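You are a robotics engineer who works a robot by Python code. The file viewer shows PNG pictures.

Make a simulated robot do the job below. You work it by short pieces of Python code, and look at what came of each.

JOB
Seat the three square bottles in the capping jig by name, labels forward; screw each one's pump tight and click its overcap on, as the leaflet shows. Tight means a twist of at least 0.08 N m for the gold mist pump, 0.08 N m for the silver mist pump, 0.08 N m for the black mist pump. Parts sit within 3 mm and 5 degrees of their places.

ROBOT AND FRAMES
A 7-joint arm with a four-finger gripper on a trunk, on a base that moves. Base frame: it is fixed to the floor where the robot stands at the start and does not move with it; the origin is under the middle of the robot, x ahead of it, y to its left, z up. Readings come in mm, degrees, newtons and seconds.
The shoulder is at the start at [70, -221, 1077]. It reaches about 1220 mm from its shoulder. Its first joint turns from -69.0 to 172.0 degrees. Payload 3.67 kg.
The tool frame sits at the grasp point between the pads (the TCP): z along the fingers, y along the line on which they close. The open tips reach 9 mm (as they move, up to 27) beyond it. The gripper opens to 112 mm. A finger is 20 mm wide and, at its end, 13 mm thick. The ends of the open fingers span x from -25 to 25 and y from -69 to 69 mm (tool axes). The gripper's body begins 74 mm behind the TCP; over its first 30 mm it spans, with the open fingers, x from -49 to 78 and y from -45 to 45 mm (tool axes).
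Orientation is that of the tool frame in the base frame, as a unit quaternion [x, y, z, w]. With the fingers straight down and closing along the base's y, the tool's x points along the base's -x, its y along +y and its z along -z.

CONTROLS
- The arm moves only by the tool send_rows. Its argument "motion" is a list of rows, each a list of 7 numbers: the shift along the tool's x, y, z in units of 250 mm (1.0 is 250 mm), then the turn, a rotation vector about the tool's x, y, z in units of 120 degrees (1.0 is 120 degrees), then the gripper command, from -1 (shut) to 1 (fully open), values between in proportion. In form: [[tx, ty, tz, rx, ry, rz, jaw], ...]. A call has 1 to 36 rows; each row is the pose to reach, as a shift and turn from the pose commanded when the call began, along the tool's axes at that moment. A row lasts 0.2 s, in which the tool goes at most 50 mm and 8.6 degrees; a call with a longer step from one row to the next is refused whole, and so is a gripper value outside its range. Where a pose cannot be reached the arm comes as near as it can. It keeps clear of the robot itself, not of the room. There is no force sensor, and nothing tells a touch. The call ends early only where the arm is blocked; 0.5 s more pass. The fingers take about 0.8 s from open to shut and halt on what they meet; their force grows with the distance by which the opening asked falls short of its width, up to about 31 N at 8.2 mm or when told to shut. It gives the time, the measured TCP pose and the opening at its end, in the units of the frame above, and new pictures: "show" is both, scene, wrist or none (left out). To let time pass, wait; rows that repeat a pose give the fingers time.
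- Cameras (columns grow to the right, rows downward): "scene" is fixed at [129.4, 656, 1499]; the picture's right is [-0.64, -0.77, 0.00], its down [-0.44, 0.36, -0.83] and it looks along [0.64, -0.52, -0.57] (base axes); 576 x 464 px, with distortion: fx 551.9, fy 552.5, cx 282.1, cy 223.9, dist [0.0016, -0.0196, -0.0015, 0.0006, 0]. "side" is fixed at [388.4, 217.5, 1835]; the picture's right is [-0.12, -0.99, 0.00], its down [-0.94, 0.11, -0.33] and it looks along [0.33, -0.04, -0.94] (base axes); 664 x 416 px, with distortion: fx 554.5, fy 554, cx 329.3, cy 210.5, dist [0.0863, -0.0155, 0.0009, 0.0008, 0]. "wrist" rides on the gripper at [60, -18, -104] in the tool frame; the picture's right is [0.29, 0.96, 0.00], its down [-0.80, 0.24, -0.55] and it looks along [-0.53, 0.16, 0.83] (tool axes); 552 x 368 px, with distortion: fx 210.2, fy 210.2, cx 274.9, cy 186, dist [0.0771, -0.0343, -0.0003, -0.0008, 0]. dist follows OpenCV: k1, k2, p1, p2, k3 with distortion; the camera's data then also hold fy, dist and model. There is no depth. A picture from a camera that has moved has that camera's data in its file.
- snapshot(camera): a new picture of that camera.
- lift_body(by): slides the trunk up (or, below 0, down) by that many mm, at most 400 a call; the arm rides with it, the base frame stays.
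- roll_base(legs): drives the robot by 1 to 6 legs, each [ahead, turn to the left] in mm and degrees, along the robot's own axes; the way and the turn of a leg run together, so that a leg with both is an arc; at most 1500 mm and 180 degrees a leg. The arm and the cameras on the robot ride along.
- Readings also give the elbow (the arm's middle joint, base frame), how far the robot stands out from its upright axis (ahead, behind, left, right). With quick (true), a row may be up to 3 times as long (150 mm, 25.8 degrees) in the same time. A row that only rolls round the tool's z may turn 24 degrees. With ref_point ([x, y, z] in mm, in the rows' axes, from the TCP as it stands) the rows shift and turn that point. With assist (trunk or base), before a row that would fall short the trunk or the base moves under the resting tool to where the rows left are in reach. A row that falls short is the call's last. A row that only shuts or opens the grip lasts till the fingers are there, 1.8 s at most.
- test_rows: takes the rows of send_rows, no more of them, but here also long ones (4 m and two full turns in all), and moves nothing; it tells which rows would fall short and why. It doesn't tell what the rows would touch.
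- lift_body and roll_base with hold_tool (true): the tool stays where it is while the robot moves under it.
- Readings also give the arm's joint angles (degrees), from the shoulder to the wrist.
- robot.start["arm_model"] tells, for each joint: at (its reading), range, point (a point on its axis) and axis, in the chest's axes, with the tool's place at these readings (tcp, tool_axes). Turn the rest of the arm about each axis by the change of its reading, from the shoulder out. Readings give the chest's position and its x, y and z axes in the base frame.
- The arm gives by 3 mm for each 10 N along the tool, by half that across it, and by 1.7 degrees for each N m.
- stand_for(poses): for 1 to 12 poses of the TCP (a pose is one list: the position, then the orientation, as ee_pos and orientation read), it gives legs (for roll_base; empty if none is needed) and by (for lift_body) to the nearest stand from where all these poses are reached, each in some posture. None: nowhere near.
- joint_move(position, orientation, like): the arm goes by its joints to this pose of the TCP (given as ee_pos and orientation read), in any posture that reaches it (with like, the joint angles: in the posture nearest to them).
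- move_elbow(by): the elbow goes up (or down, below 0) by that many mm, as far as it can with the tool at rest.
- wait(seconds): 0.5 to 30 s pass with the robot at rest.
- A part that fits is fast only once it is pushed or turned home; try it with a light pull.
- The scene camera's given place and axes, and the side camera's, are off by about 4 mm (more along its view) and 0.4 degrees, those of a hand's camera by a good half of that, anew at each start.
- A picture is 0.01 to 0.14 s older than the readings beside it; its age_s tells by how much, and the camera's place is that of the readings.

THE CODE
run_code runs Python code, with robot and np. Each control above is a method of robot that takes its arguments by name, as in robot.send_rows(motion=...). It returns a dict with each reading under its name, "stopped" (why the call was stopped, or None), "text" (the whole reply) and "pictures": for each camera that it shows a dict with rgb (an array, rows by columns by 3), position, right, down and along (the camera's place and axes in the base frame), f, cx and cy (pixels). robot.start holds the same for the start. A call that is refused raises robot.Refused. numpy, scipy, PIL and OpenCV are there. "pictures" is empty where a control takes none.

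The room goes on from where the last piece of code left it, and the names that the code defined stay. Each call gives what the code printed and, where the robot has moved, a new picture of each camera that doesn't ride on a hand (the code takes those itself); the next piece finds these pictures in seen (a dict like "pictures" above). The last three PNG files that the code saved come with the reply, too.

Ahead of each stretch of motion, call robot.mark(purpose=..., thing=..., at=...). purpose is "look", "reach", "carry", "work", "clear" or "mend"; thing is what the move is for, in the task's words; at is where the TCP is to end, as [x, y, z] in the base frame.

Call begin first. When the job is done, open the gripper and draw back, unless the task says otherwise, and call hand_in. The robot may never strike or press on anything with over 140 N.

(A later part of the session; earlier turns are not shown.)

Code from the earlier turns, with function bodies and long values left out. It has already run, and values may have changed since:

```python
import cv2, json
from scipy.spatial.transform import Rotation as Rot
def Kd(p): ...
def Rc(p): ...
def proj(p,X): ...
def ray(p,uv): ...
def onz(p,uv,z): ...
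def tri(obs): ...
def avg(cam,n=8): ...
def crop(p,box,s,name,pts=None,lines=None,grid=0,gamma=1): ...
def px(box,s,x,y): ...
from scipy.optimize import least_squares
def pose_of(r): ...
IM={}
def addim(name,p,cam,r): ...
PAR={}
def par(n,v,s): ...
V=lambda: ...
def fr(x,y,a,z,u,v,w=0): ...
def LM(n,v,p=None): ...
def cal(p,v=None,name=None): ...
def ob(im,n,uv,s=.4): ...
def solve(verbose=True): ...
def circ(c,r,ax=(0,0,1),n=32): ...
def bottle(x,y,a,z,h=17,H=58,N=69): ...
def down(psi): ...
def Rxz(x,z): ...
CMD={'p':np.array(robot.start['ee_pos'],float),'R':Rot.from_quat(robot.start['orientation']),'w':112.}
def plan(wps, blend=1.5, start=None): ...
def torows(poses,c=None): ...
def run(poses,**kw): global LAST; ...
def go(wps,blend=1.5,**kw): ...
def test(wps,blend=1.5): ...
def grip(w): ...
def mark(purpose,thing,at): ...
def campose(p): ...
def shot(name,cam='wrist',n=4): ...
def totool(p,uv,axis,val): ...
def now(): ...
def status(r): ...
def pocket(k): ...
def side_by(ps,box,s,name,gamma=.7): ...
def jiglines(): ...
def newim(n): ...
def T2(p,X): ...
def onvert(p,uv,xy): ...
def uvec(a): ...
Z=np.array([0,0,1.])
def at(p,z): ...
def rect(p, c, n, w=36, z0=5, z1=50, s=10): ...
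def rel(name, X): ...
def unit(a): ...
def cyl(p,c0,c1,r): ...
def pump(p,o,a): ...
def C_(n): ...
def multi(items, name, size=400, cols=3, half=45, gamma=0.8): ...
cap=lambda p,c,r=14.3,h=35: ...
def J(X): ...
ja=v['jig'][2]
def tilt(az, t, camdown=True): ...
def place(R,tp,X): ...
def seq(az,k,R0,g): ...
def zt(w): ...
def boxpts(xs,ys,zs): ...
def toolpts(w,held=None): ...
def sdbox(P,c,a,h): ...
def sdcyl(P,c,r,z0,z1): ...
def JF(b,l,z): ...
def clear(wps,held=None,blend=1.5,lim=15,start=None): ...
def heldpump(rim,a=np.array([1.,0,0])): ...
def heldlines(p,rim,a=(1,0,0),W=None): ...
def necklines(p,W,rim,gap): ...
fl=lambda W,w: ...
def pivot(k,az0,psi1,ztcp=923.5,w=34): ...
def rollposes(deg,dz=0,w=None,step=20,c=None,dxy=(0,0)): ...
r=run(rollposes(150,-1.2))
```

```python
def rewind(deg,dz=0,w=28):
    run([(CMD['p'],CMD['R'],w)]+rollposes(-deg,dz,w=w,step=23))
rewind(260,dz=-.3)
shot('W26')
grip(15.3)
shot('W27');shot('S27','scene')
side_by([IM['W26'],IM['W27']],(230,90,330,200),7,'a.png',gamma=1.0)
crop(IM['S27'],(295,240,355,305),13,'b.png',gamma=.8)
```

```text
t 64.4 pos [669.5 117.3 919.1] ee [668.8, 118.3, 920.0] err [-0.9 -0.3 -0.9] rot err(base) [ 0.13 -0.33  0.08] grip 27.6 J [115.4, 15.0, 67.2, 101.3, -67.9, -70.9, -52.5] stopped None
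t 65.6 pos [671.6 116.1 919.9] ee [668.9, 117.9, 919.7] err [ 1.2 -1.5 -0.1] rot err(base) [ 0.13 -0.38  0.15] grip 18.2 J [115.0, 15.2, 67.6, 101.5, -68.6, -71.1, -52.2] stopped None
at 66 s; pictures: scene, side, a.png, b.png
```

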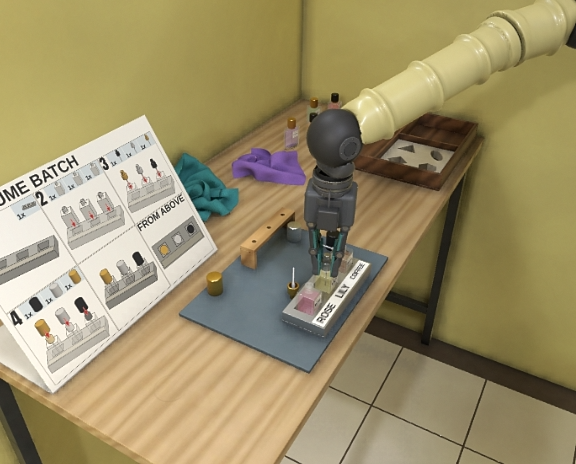

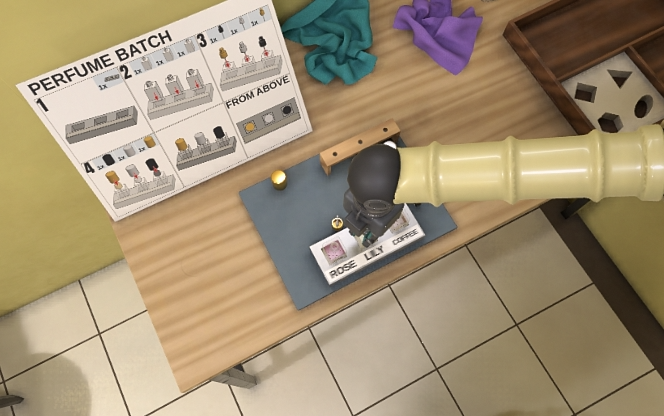

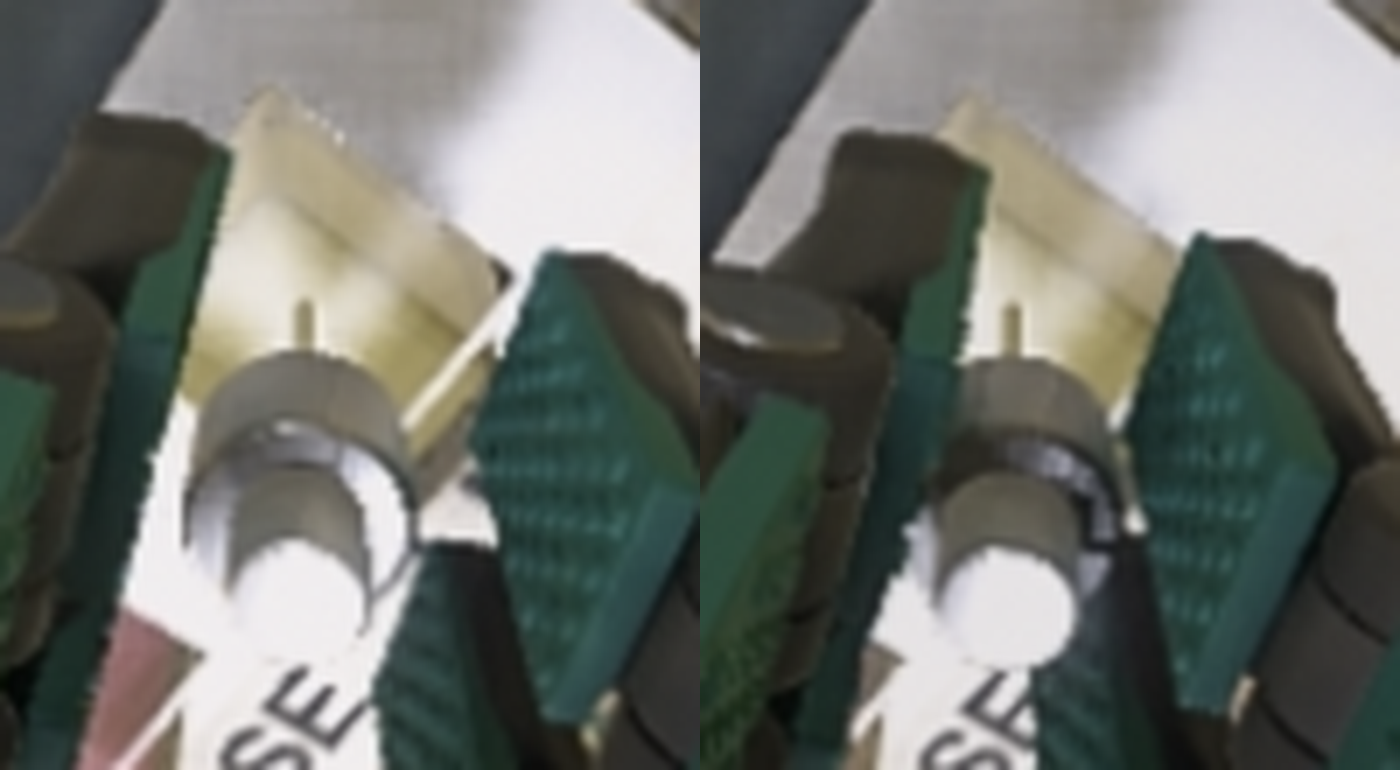

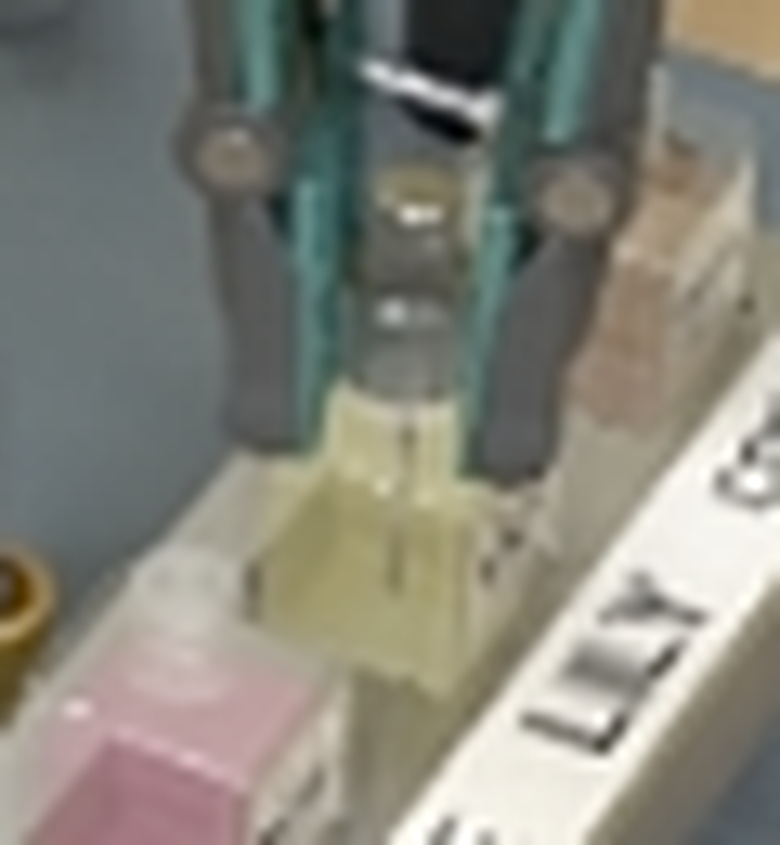

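```python
def axz(n,uv):
    p=cal(IM[n]);X=onvert(p,uv,p['tp']);return T2(p,X)
for n,uv,zc in(('W23',(306,586),923.5),('W24',(312,595),921.5),('W25',(311,593),920.3),('W27',(311,607),920.0)):
    t=axz(n,px((230,90),7,*uv));print(n,np.round(t,1),'head top z',round(IM[n]['tp'][2]-t[2],1),round(zc-t[2],1))
Sc=C_('S27')
crop(Sc,(305,245,345,295),20,'a.png',lines=pump(Sc,at(pocket('L'),893),-Z)+bottle(*pocket('L')[:2],ja,835,H=51,N=65.5)[:6],gamma=.8)
side_by([IM['W21'],IM['W20']],(255,130,305,180),14,'b.png',gamma=.8)
```

```text
W23 [-0.1 -0.3  0.9] head top z 921.4 922.6
W24 [ 0.   0.2 -0.5] head top z 922.5 922.0
W25 [ 0.   0.1 -0.2] head top z 920.7 920.5
W27 [ 0.   0.1 -2.4] head top z 922.3 922.4
at 66 s; pictures: a.png, b.png
```

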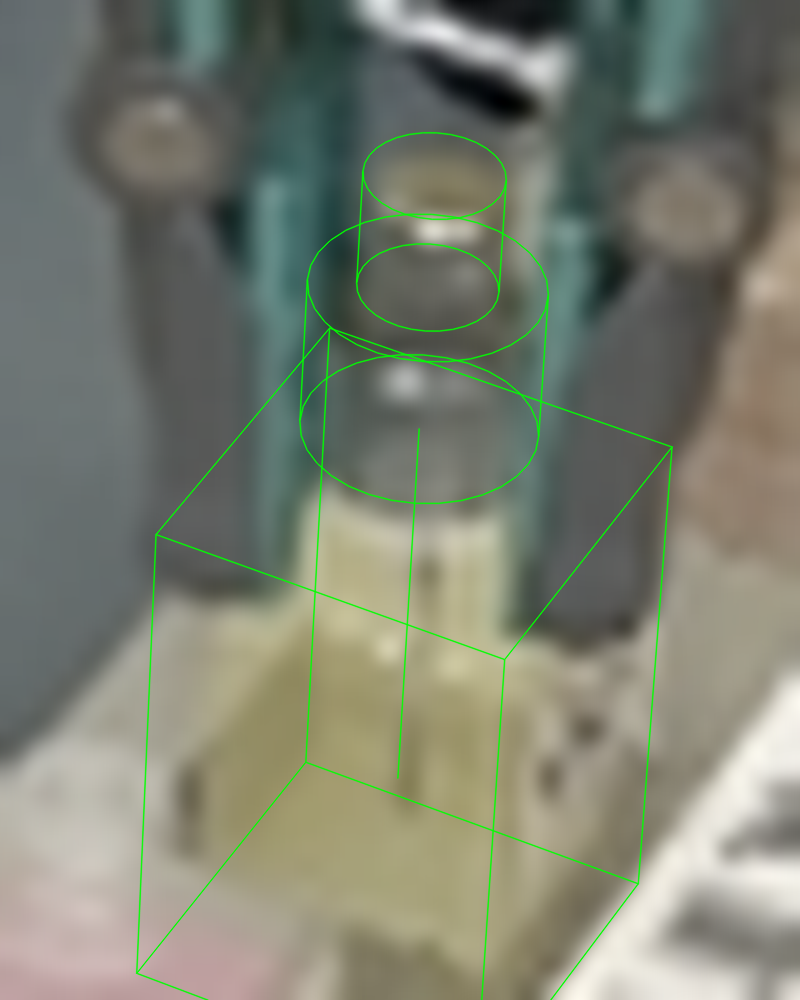

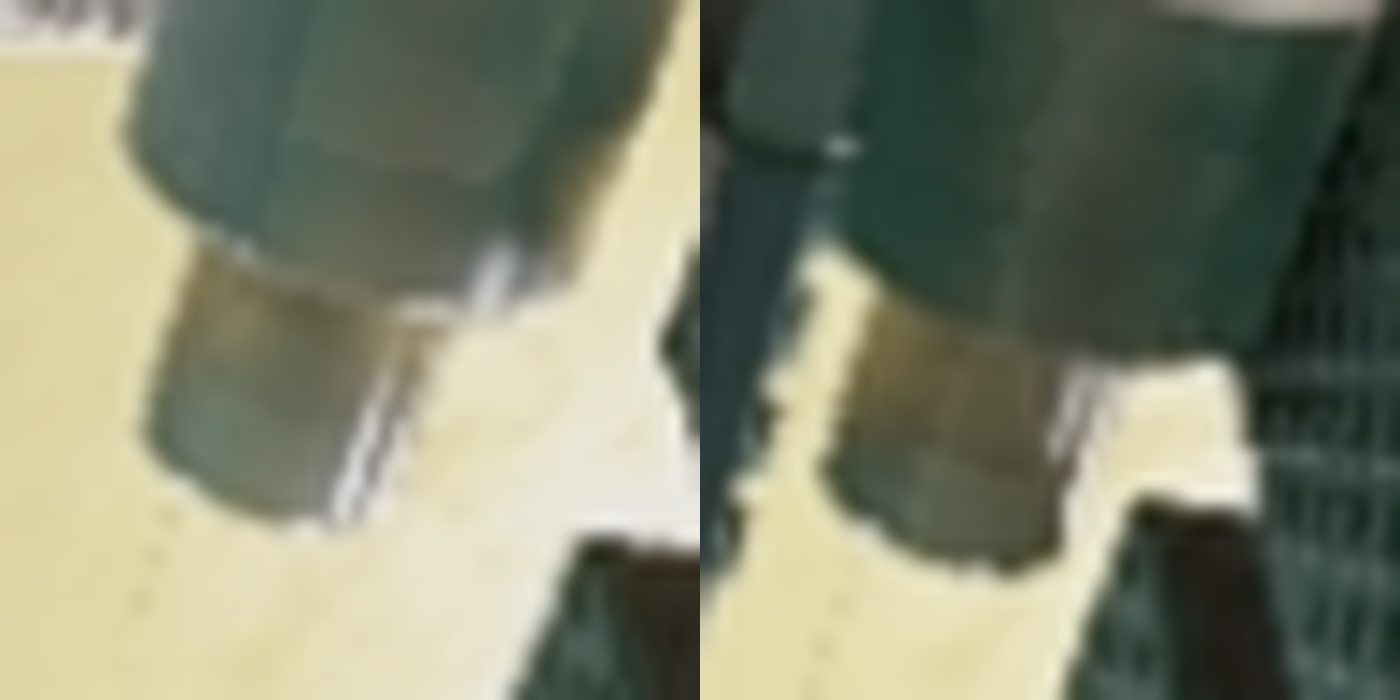

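```python
from scipy.ndimage import map_coordinates, gaussian_filter
def gmask(p):
    q=cal(p);m=np.zeros((368,552),np.uint8);w=p['gw'];t=zt(w);h=w/2
    for s in(-1,1):
        for P in(boxpts([-27,27],[s*(h-1),s*(h+15)],[t+2,t-45]),boxpts([-27,27],[s*(h-1),s*(h+22)],[t-40,t-60]),np.vstack([boxpts([-27,27],[s*(h-1),s*(h+22)],[t-55]),boxpts([-27,27],[s*15,s*45],[-70])])):
            U=proj(q,p['tp']+p['tR'].apply(P));cv2.fillConvexPoly(m,cv2.convexHull(np.round(U).astype(np.int32)),1)
    cv2.fillPoly(m,[np.array([[0,368],[0,310],[85,240],[125,208],[175,208],[210,240],[390,262],[430,260],[480,300],[552,368]],np.int32)],1)
    return cv2.dilate(m,np.ones((5,5),np.uint8))
def refine(n,show=None):
    p=IM[n];newim(n) if 'n_'+n not in PAR else None
    v=V();g=gaussian_filter(p['rgb'].astype(float).mean(2),.5);m=gmask(p)
    cs=[LM('j_'+c,v) for c in('fl','fr','nr','nl','fl')];X=[];Tn=[]
    for a,b_ in zip(cs[:-1],cs[1:]):
        L=np.linalg.norm(b_-a)
        for s in np.arange(3,L-2,2.): X.append(a+(b_-a)*s/L);Tn.append((b_-a)/L)
    X=np.array(X);Tn=np.array(Tn);x=PAR['n_'+n][0].copy();c0=np.mean(cs[:4],0)
    def Q(x): vv=dict(v);vv['n_'+n]=x;return cal(p,vv,n)
    for rng in(3,1.5,1.2):
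        q=Q(x);U=proj(q,X);D=proj(q,X+Tn*.5)-U;D/=np.linalg.norm(D,axis=1)[:,None];N=np.c_[-D[:,1],D[:,0]]
        N*=np.sign(np.sum(N*(proj(q,X+(c0-X)*.02)-U),1))[:,None]
        ok=(U[:,0]>5)&(U[:,0]<546)&(U[:,1]>5)&(U[:,1]<362)&((X-q['position'])@q['along']>60)
        ok[ok]&=m[U[ok,1].astype(int),U[ok,0].astype(int)]==0
        ss=np.arange(-rng-.5,rng+.51,.1);S=U[ok,None,:]+ss[None,:,None]*N[ok,None,:]
        I=np.mean([map_coordinates(g,[S[...,1]+k*D[ok,1,None],S[...,0]+k*D[ok,0,None]],order=3,mode='nearest') for k in(-1,0,1)],0)
        G=(I[:,10:]-I[:,:-10]);j=G.argmax(1);good=(G.max(1)>12)&(j>0)&(j<G.shape[1]-1)
        E=(U[ok]+ss[j+5,None]*N[ok])[good];Xs=X[ok][good];Ns=N[ok][good]
        f=lambda x:np.r_[np.sum((proj(Q(x),Xs)-E)*Ns,1)/.5,x/np.array([1,1,1,.1,.1,.1])]
        s=least_squares(f,x,loss='soft_l1',f_scale=1);x=s.x
    PAR['n_'+n][0]=x;sd=np.sqrt(np.diag(np.linalg.inv(s.jac.T@s.jac)))
    p['tpr']=p['tp']+x[:3]+np.cross(np.radians(x[3:]),p['tp']-p['position'])
    print(n,'pts',len(Xs),'rms %.2f'%(np.std(s.fun[:-6])*.5),'corr',np.round(x,2),'sd',np.round(sd[:3],2),'tcp',np.round(p['tpr'],1))
    return p['tpr']
for n,uv in(('W22',px((215,90),8,484,680)),('W23',px((230,90),7,306,586)),('W24',px((230,90),7,312,595)),('W25',px((230,90),7,311,593)),('W26',px((230,90),7,296,603)),('W27',px((230,90),7,311,607))):
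    t=refine(n);print('   head top: on tool axis',round(t[2]-axz(n,uv)[2],1),' on pocket axis',np.round(onvert(C_(n),uv,pocket('L')),1))
```

```text
W22 pts 131 rms 0.26 corr [ 0.14  5.98  3.08 -1.37 -0.    0.03] sd [0.31 0.75 0.39] tcp [672.1 122.5 925.2]
   head top: on tool axis 925.7  on pocket axis [671.  121.9 924. ]
W23 pts 155 rms 0.13 corr [ 0.07  3.06  6.09 -0.    0.06  0.06] sd [0.36 0.35 0.38] tcp [671.3 120.6 928.4]
   head top: on tool axis 927.5  on pocket axis [671.2 120.9 927.2]
W24 pts 177 rms 0.17 corr [-0.14 -0.24 -0.51 -0.02  0.03  0.12] sd [0.29 0.36 0.13] tcp [669.5 117.5 921.4]
   head top: on tool axis 921.9  on pocket axis [670.7 118.6 919.2]
W25 pts 101 rms 0.09 corr [ 0.42  0.26  0.55  0.01 -0.02  0.08] sd [0.29 0.33 0.29] tcp [670.8 119.1 920.9]
   head top: on tool axis 921.2  on pocket axis [670.5 118.4 919.9]
W26 pts 109 rms 0.16 corr [ 1.44  0.79  0.93 -0.38 -0.02  0.08] sd [0.31 0.59 0.23] tcp [671.  117.3 919.8]
   head top: on tool axis 921.6  on pocket axis [671.2 118.5 920.8]
W27 pts 101 rms 0.15 corr [ 0.02  0.82 -0.09 -0.    0.01  0.09] sd [0.29 0.33 0.24] tcp [671.5 116.9 919.9]
   head top: on tool axis 922.3  on pocket axis [670.5 117.5 920.2]
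at 66 s; pictures: none, as the robot has not moved
```

```python
r=run(rollposes(180,-1.8))
shot('W28');shot('S28','scene')
side_by([IM['W27'],IM['W28']],(230,90,330,200),7,'a.png',gamma=1.0)
side_by([IM['S27'],IM['S28']],(308,248,343,295),20,'b.png',gamma=.8)
t=refine('W28')
```

```text
t 68.0 pos [668.6 116.6 918.1] ee [668.7, 117.4, 919.0] err [-1.8 -1.1 -0.1] rot err(base) [ 0.38 -0.06 -0.09] grip 18.0 J [135.7, 0.5, 41.6, 101.4, -37.9, -49.1, 109.1] stopped None
W28 pts 104 rms 0.09 corr [ 0.12  0.58  0.3   0.   -0.01  0.16] sd [0.29 0.33 0.2 ] tcp [668.8 117.3 918.4]
at 68 s; pictures: scene, side, a.png, b.png
```

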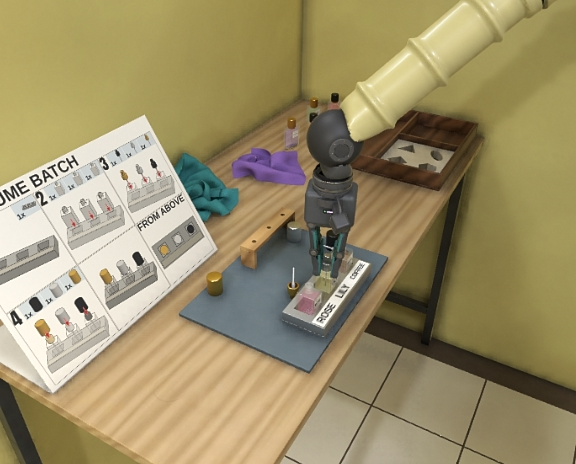

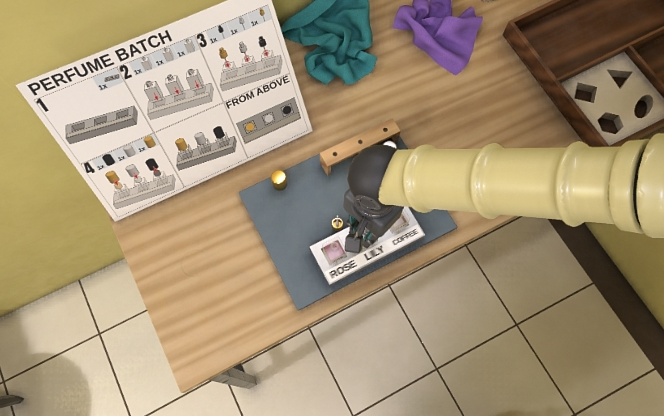

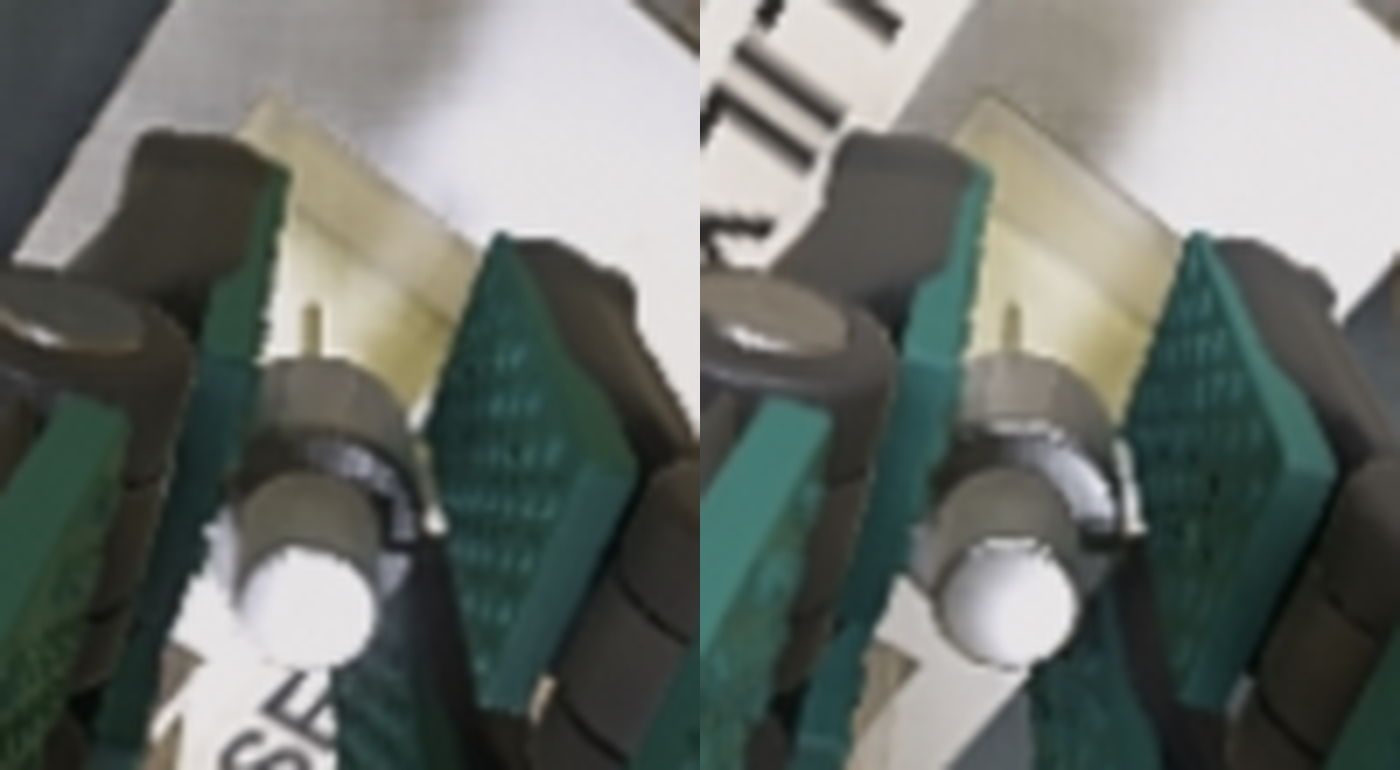

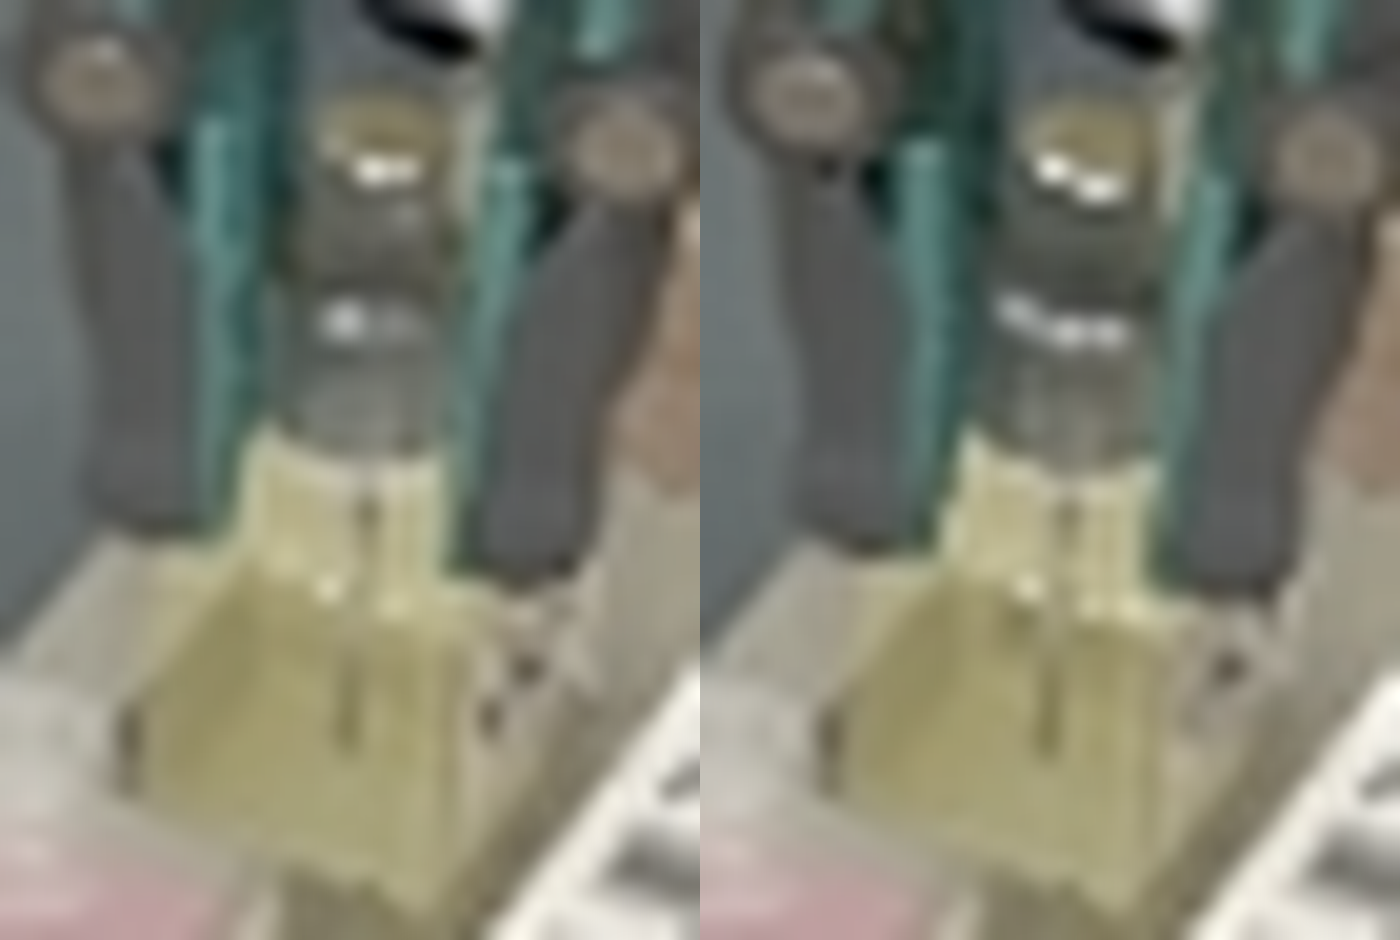

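```python
r=run(rollposes(80,-.7,dxy=(.5,.3)))
shot('W29')
rewind(205,dz=0.3)
shot('W30')
grip(15.3)
shot('W31');shot('S31','scene')
side_by([IM['W29'],IM['W30'],IM['W31']],(245,120,310,200),7,'a.png',gamma=1.0)
crop(IM['S31'],(295,240,355,305),12,'b.png',gamma=.8)
```

```text
t 69.9 pos [671.2 119.  916.2] ee [671.3, 119.5, 918.4] err [ 0.4  1.1 -1.3] rot err(base) [ 0.37 -0.14  0.08] grip 18.0 J [144.6, -12.6, 28.3, 101.1, -9.8, -42.3, 167.2] stopped None
t 72.8 pos [672.1 118.1 917.6] ee [671.1, 119.6, 918.9] err [ 1.2  0.2 -0.2] rot err(base) [0.07 0.08 0.31] grip 27.7 J [120.1, 12.5, 61.3, 101.0, -62.7, -65.9, -0.3] stopped None
t 73.6 pos [672.2 118.3 917.5] ee [671.2, 119.7, 918.9] err [ 1.3  0.3 -0.3] rot err(base) [0.08 0.06 0.28] grip 18.5 J [120.1, 12.5, 61.3, 101.0, -62.6, -65.8, -0.3] stopped None
at 74 s; pictures: scene, side, a.png, b.png
```

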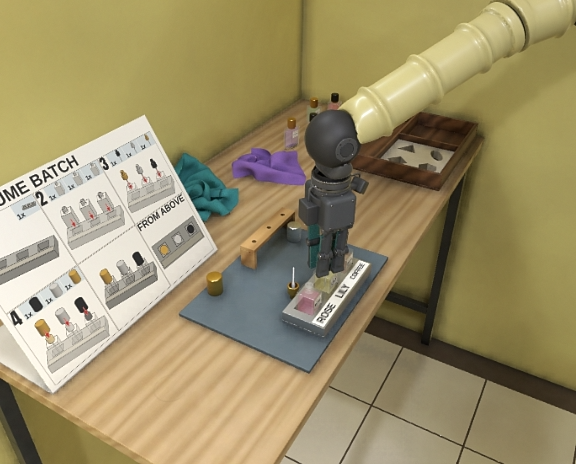

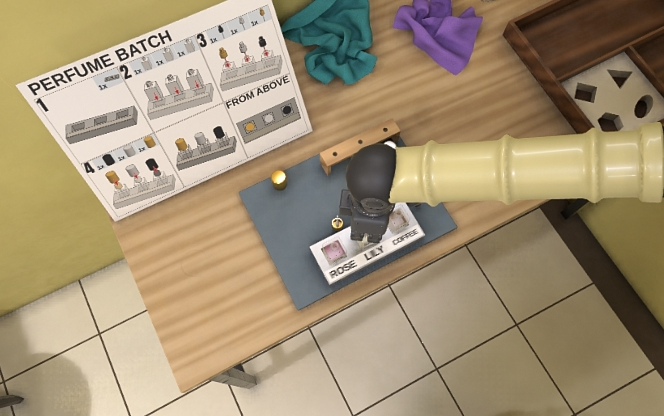

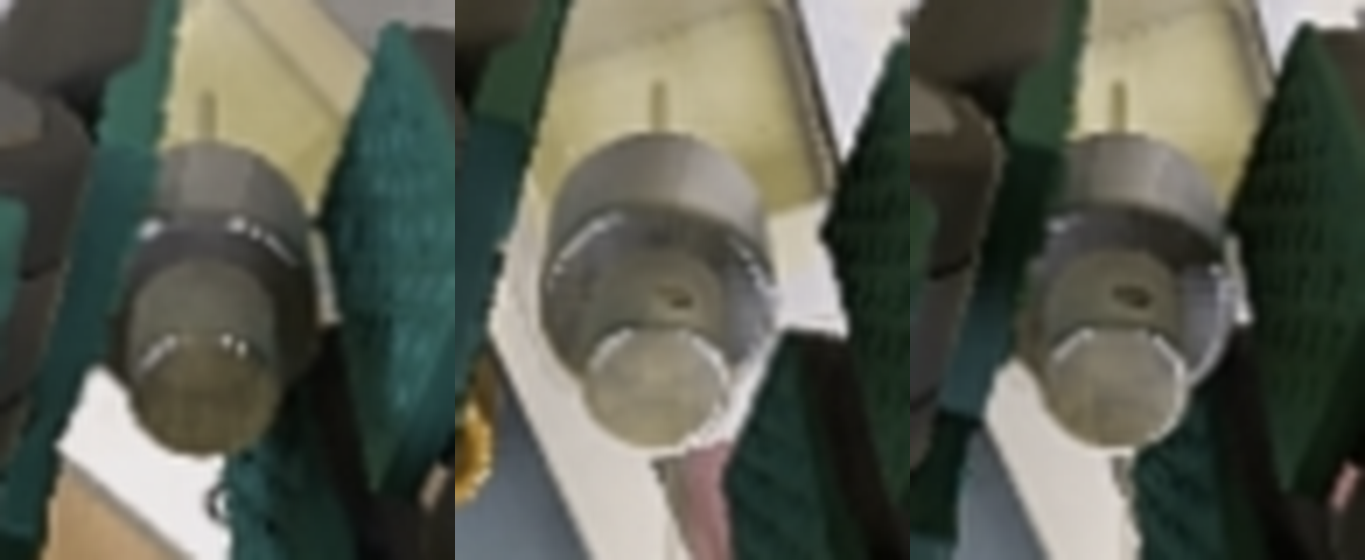

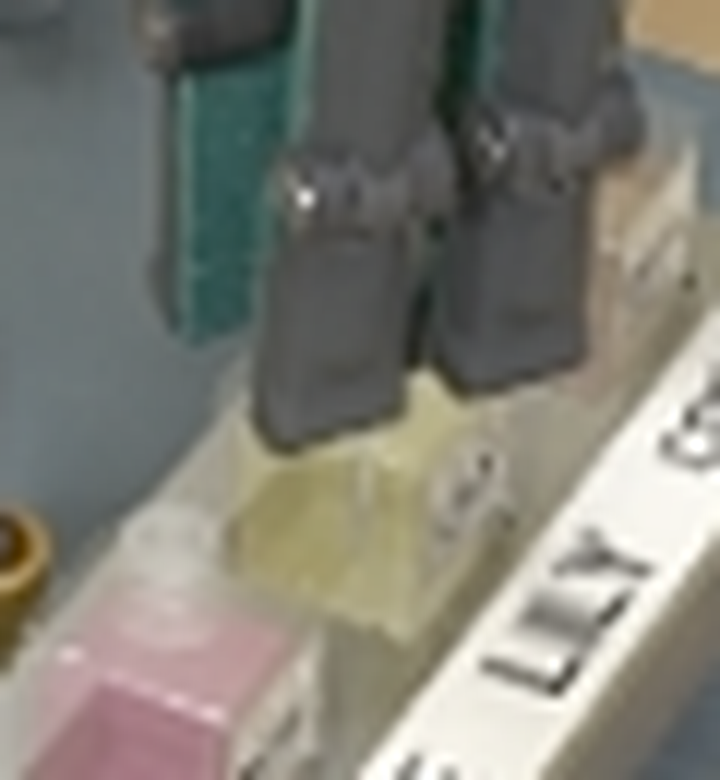

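```python
r=run(rollposes(65,-.5))
shot('W32');refine('W32')
side_by([IM['W31'],IM['W32']],(235,95,320,200),8,'a.png',gamma=.9)
```

```text
t 75.0 pos [671.2 118.3 916.5] ee [669.6, 119.3, 918.4] err [ 0.3  0.4 -0.8] rot err(base) [-0.03 -0.26 -0.27] grip 18.5 J [127.7, 7.6, 52.0, 101.2, -53.1, -57.7, 59.7] stopped None
W32 pts 168 rms 0.14 corr [-1.38 -0.7   0.41 -0.03  0.05  0.16] sd [0.32 0.39 0.12] tcp [669.6 117.7 916.9]
at 75 s; pictures: scene, side, a.png
```

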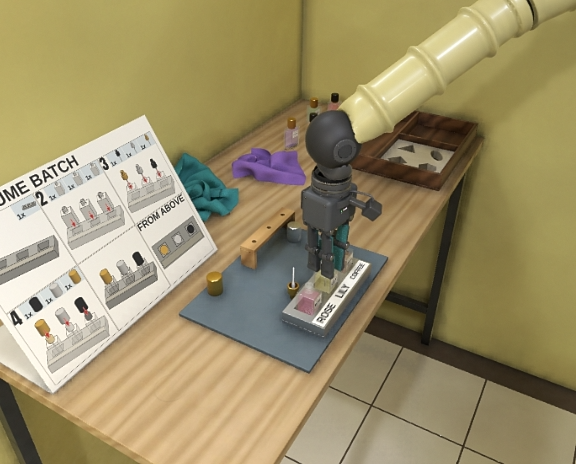

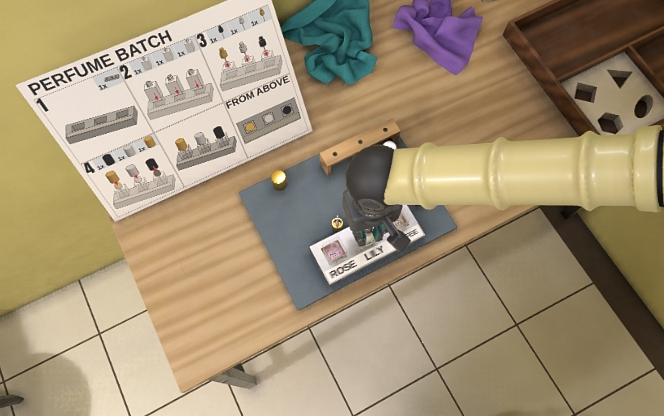

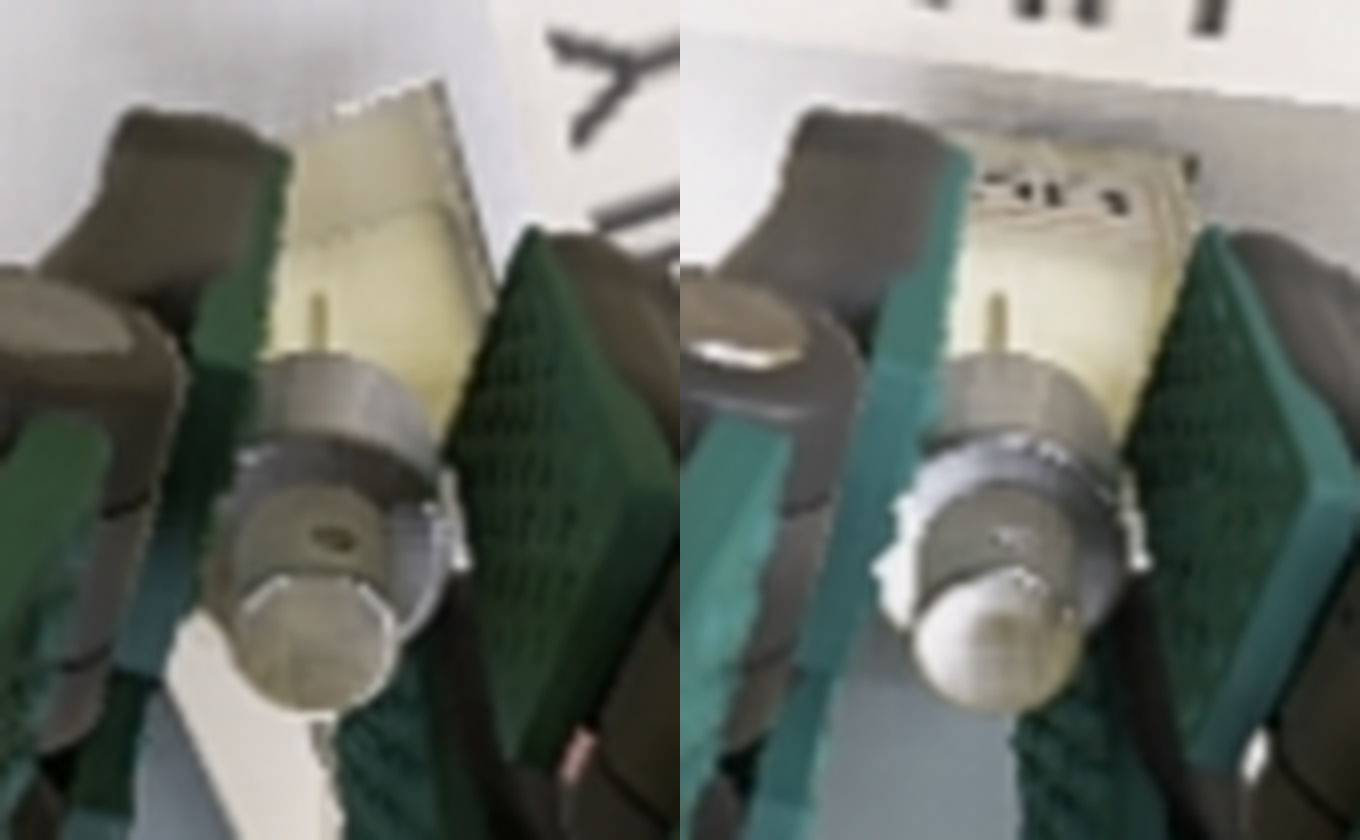

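```python
r=run(rollposes(70,-.5))
shot('W33');refine('W33')
side_by([IM['W32'],IM['W33']],(235,95,320,200),8,'a.png',gamma=.9)
```

```text
t 76.4 pos [670.7 117.9 917.1] ee [669.8, 118.8, 917.9] err [-0.2 -0.1  0.3] rot err(base) [-0.04  0.   -0.16] grip 18.5 J [136.5, -1.0, 40.2, 101.1, -35.6, -48.5, 117.5] stopped None
W33 pts 93 rms 0.10 corr [-0.91  1.35  0.    0.02  0.02  0.19] sd [0.38 0.62 0.18] tcp [669.8 119.4 917.1]
at 76 s; pictures: scene, side, a.png
```

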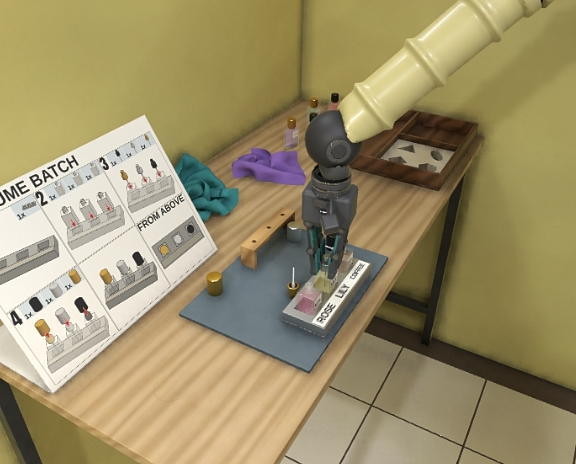

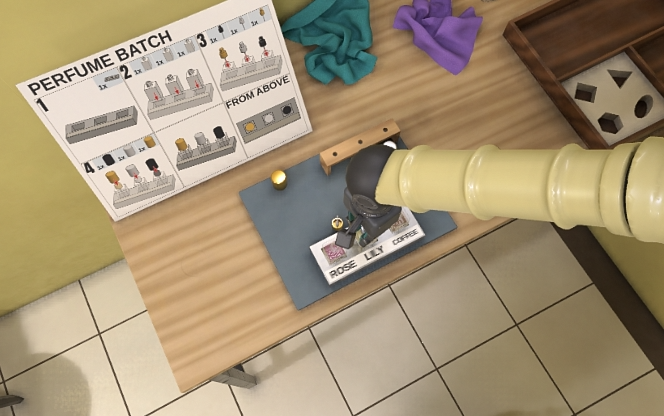

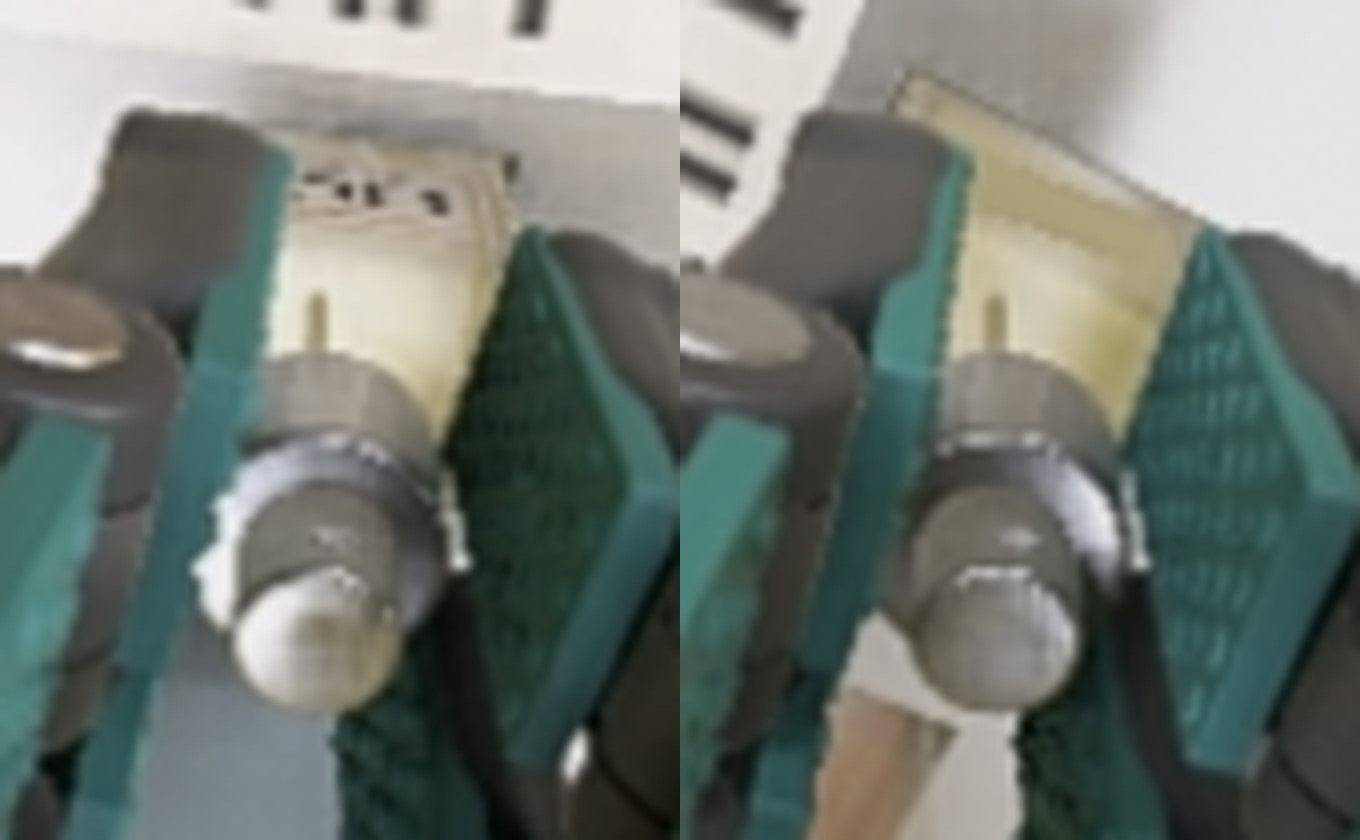

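```python
shot('S33','scene')
r=run(rollposes(70,-.4))
shot('W34');refine('W34')
side_by([IM['W33'],IM['W34']],(235,95,320,200),8,'a.png',gamma=.9)
side_by([IM['S28'],IM['S33']],(308,248,343,295),20,'b.png',gamma=.8)
```

```text
t 77.8 pos [671.8 119.  915.7] ee [671.2, 118.3, 915.2] err [ 0.9  1.  -0.7] rot err(base) [ 0.02 -0.01  0.13] grip 18.2 J [144.1, -12.1, 28.8, 101.0, -11.3, -42.7, 168.3] stopped None
W34 pts 97 rms 0.10 corr [-0.23 -0.04  1.23  0.01  0.01  0.14] sd [0.28 0.33 0.3 ] tcp [671.6 118.9 916.9]
at 78 s; pictures: scene, side, a.png, b.png
```

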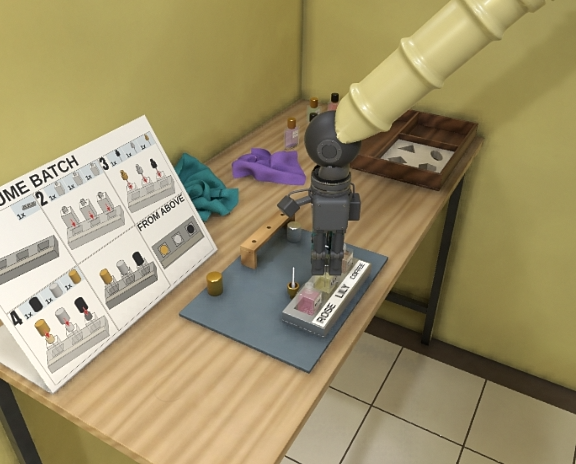

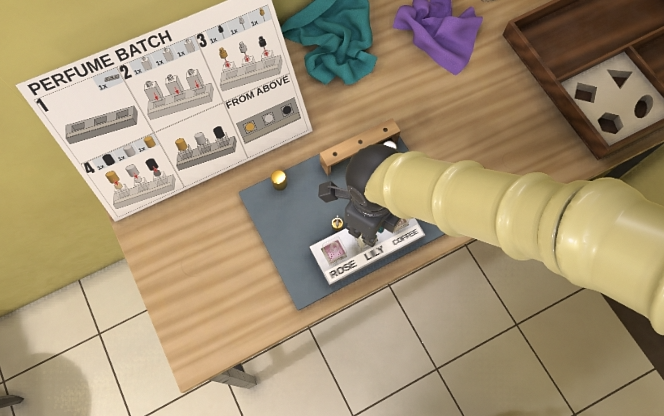

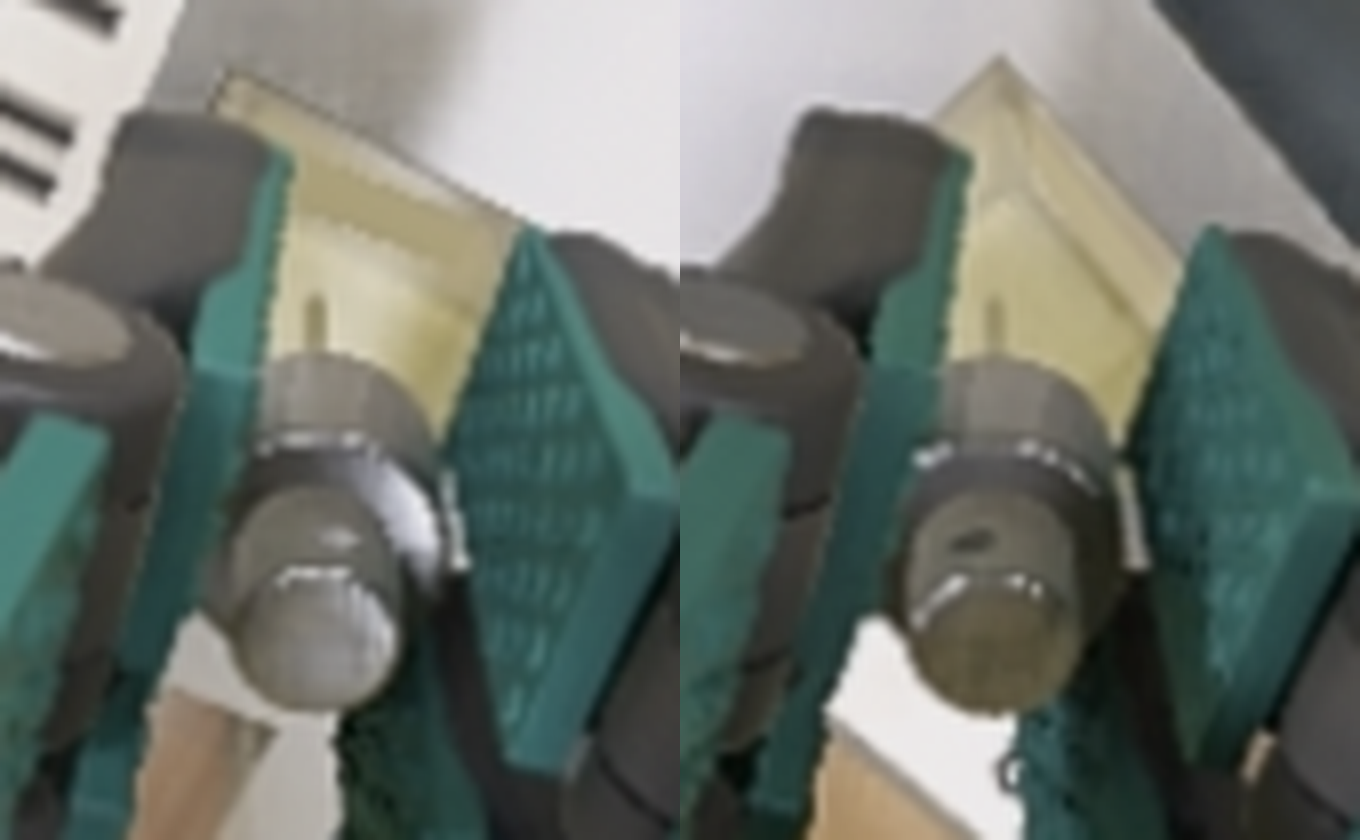

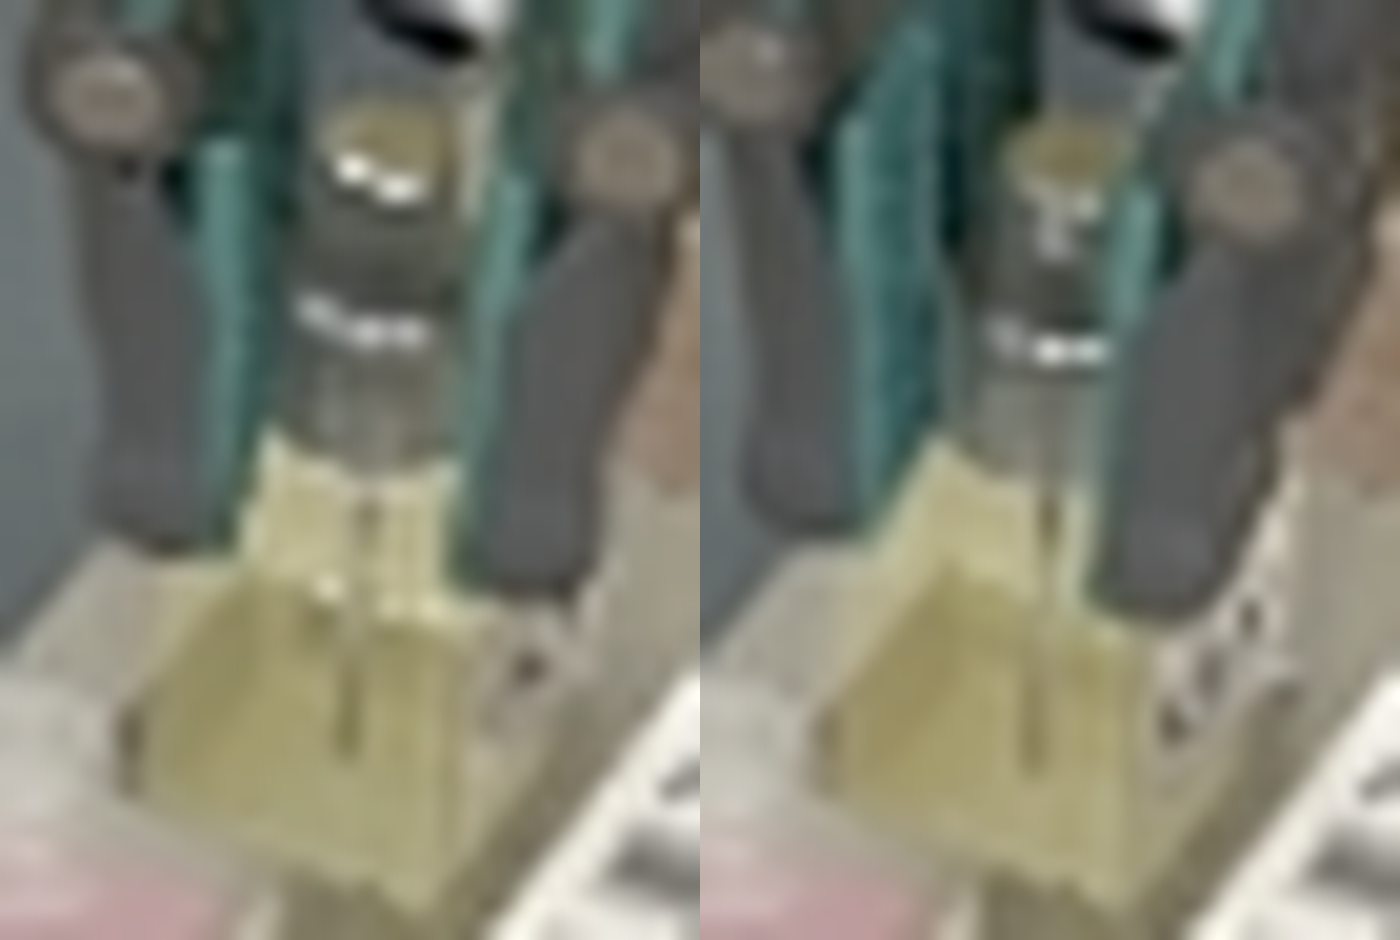

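```python
def relpose(n1,n2):
    # small motion of the hand between two wrist pictures, from tracked texture on known planes
    p1,p2=IM[n1],IM[n2];g1=cv2.cvtColor(p1['rgb'],cv2.COLOR_RGB2GRAY);g2=cv2.cvtColor(p2['rgb'],cv2.COLOR_RGB2GRAY)
    m=((gmask(p1)|gmask(p2))==0).astype(np.uint8);m=cv2.erode(m,np.ones((13,13),np.uint8))
    a=cv2.goodFeaturesToTrack(g1,300,.01,6,mask=m);b_,st,er=cv2.calcOpticalFlowPyrLK(g1,g2,a,None,winSize=(13,13),maxLevel=1,criteria=(3,50,.001))
    a=a[st[:,0]==1,0];b_=b_[st[:,0]==1,0];q=C_(n1);X=[]
    for uv in a:
        Y=onz(q,uv,851);j=J(Y)
        if not(-50<j[0]<32 and abs(j[1])<101):
            Y=onz(q,uv,824)
            if J(Y)[0]<-135 or ray(q,uv)[2]>0: Y=q['position']+ray(q,uv)*700
        X.append(Y)
    X=np.array(X);c=p1['tp']
    f=lambda x:((proj(q,Rot.from_rotvec(np.radians(x[3:])).inv().apply(X-c-x[:3])+c)-b_)/.1).ravel()
    s=least_squares(f,np.zeros(6),loss='cauchy');print('hand moved (mm, deg about base axes)',np.round(s.x,3),'n',len(X),'sd',np.round(np.sqrt(np.diag(np.linalg.inv(s.jac.T@s.jac))),3));return s.x
grip(28)
shot('W35');shot('S35','scene');relpose('W34','W35')
side_by([IM['W34'],IM['W35']],(235,95,320,200),8,'a.png',gamma=.9)
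```

```text
t 78.4 pos [672.  118.7 915.5] ee [671.4, 118.1, 915.1] err [ 1.1  0.8 -0.9] rot err(base) [ 0.09 -0.01  0.05] grip 27.3 J [144.1, -12.1, 28.8, 101.0, -11.2, -42.7, 168.3] stopped None
hand moved (mm, deg about base axes) [ 0.344 -0.187  0.047  0.068  0.001 -0.231] n 192 sd [0.02  0.02  0.032 0.011 0.005 0.005]
at 78 s; pictures: scene, side, a.png
```

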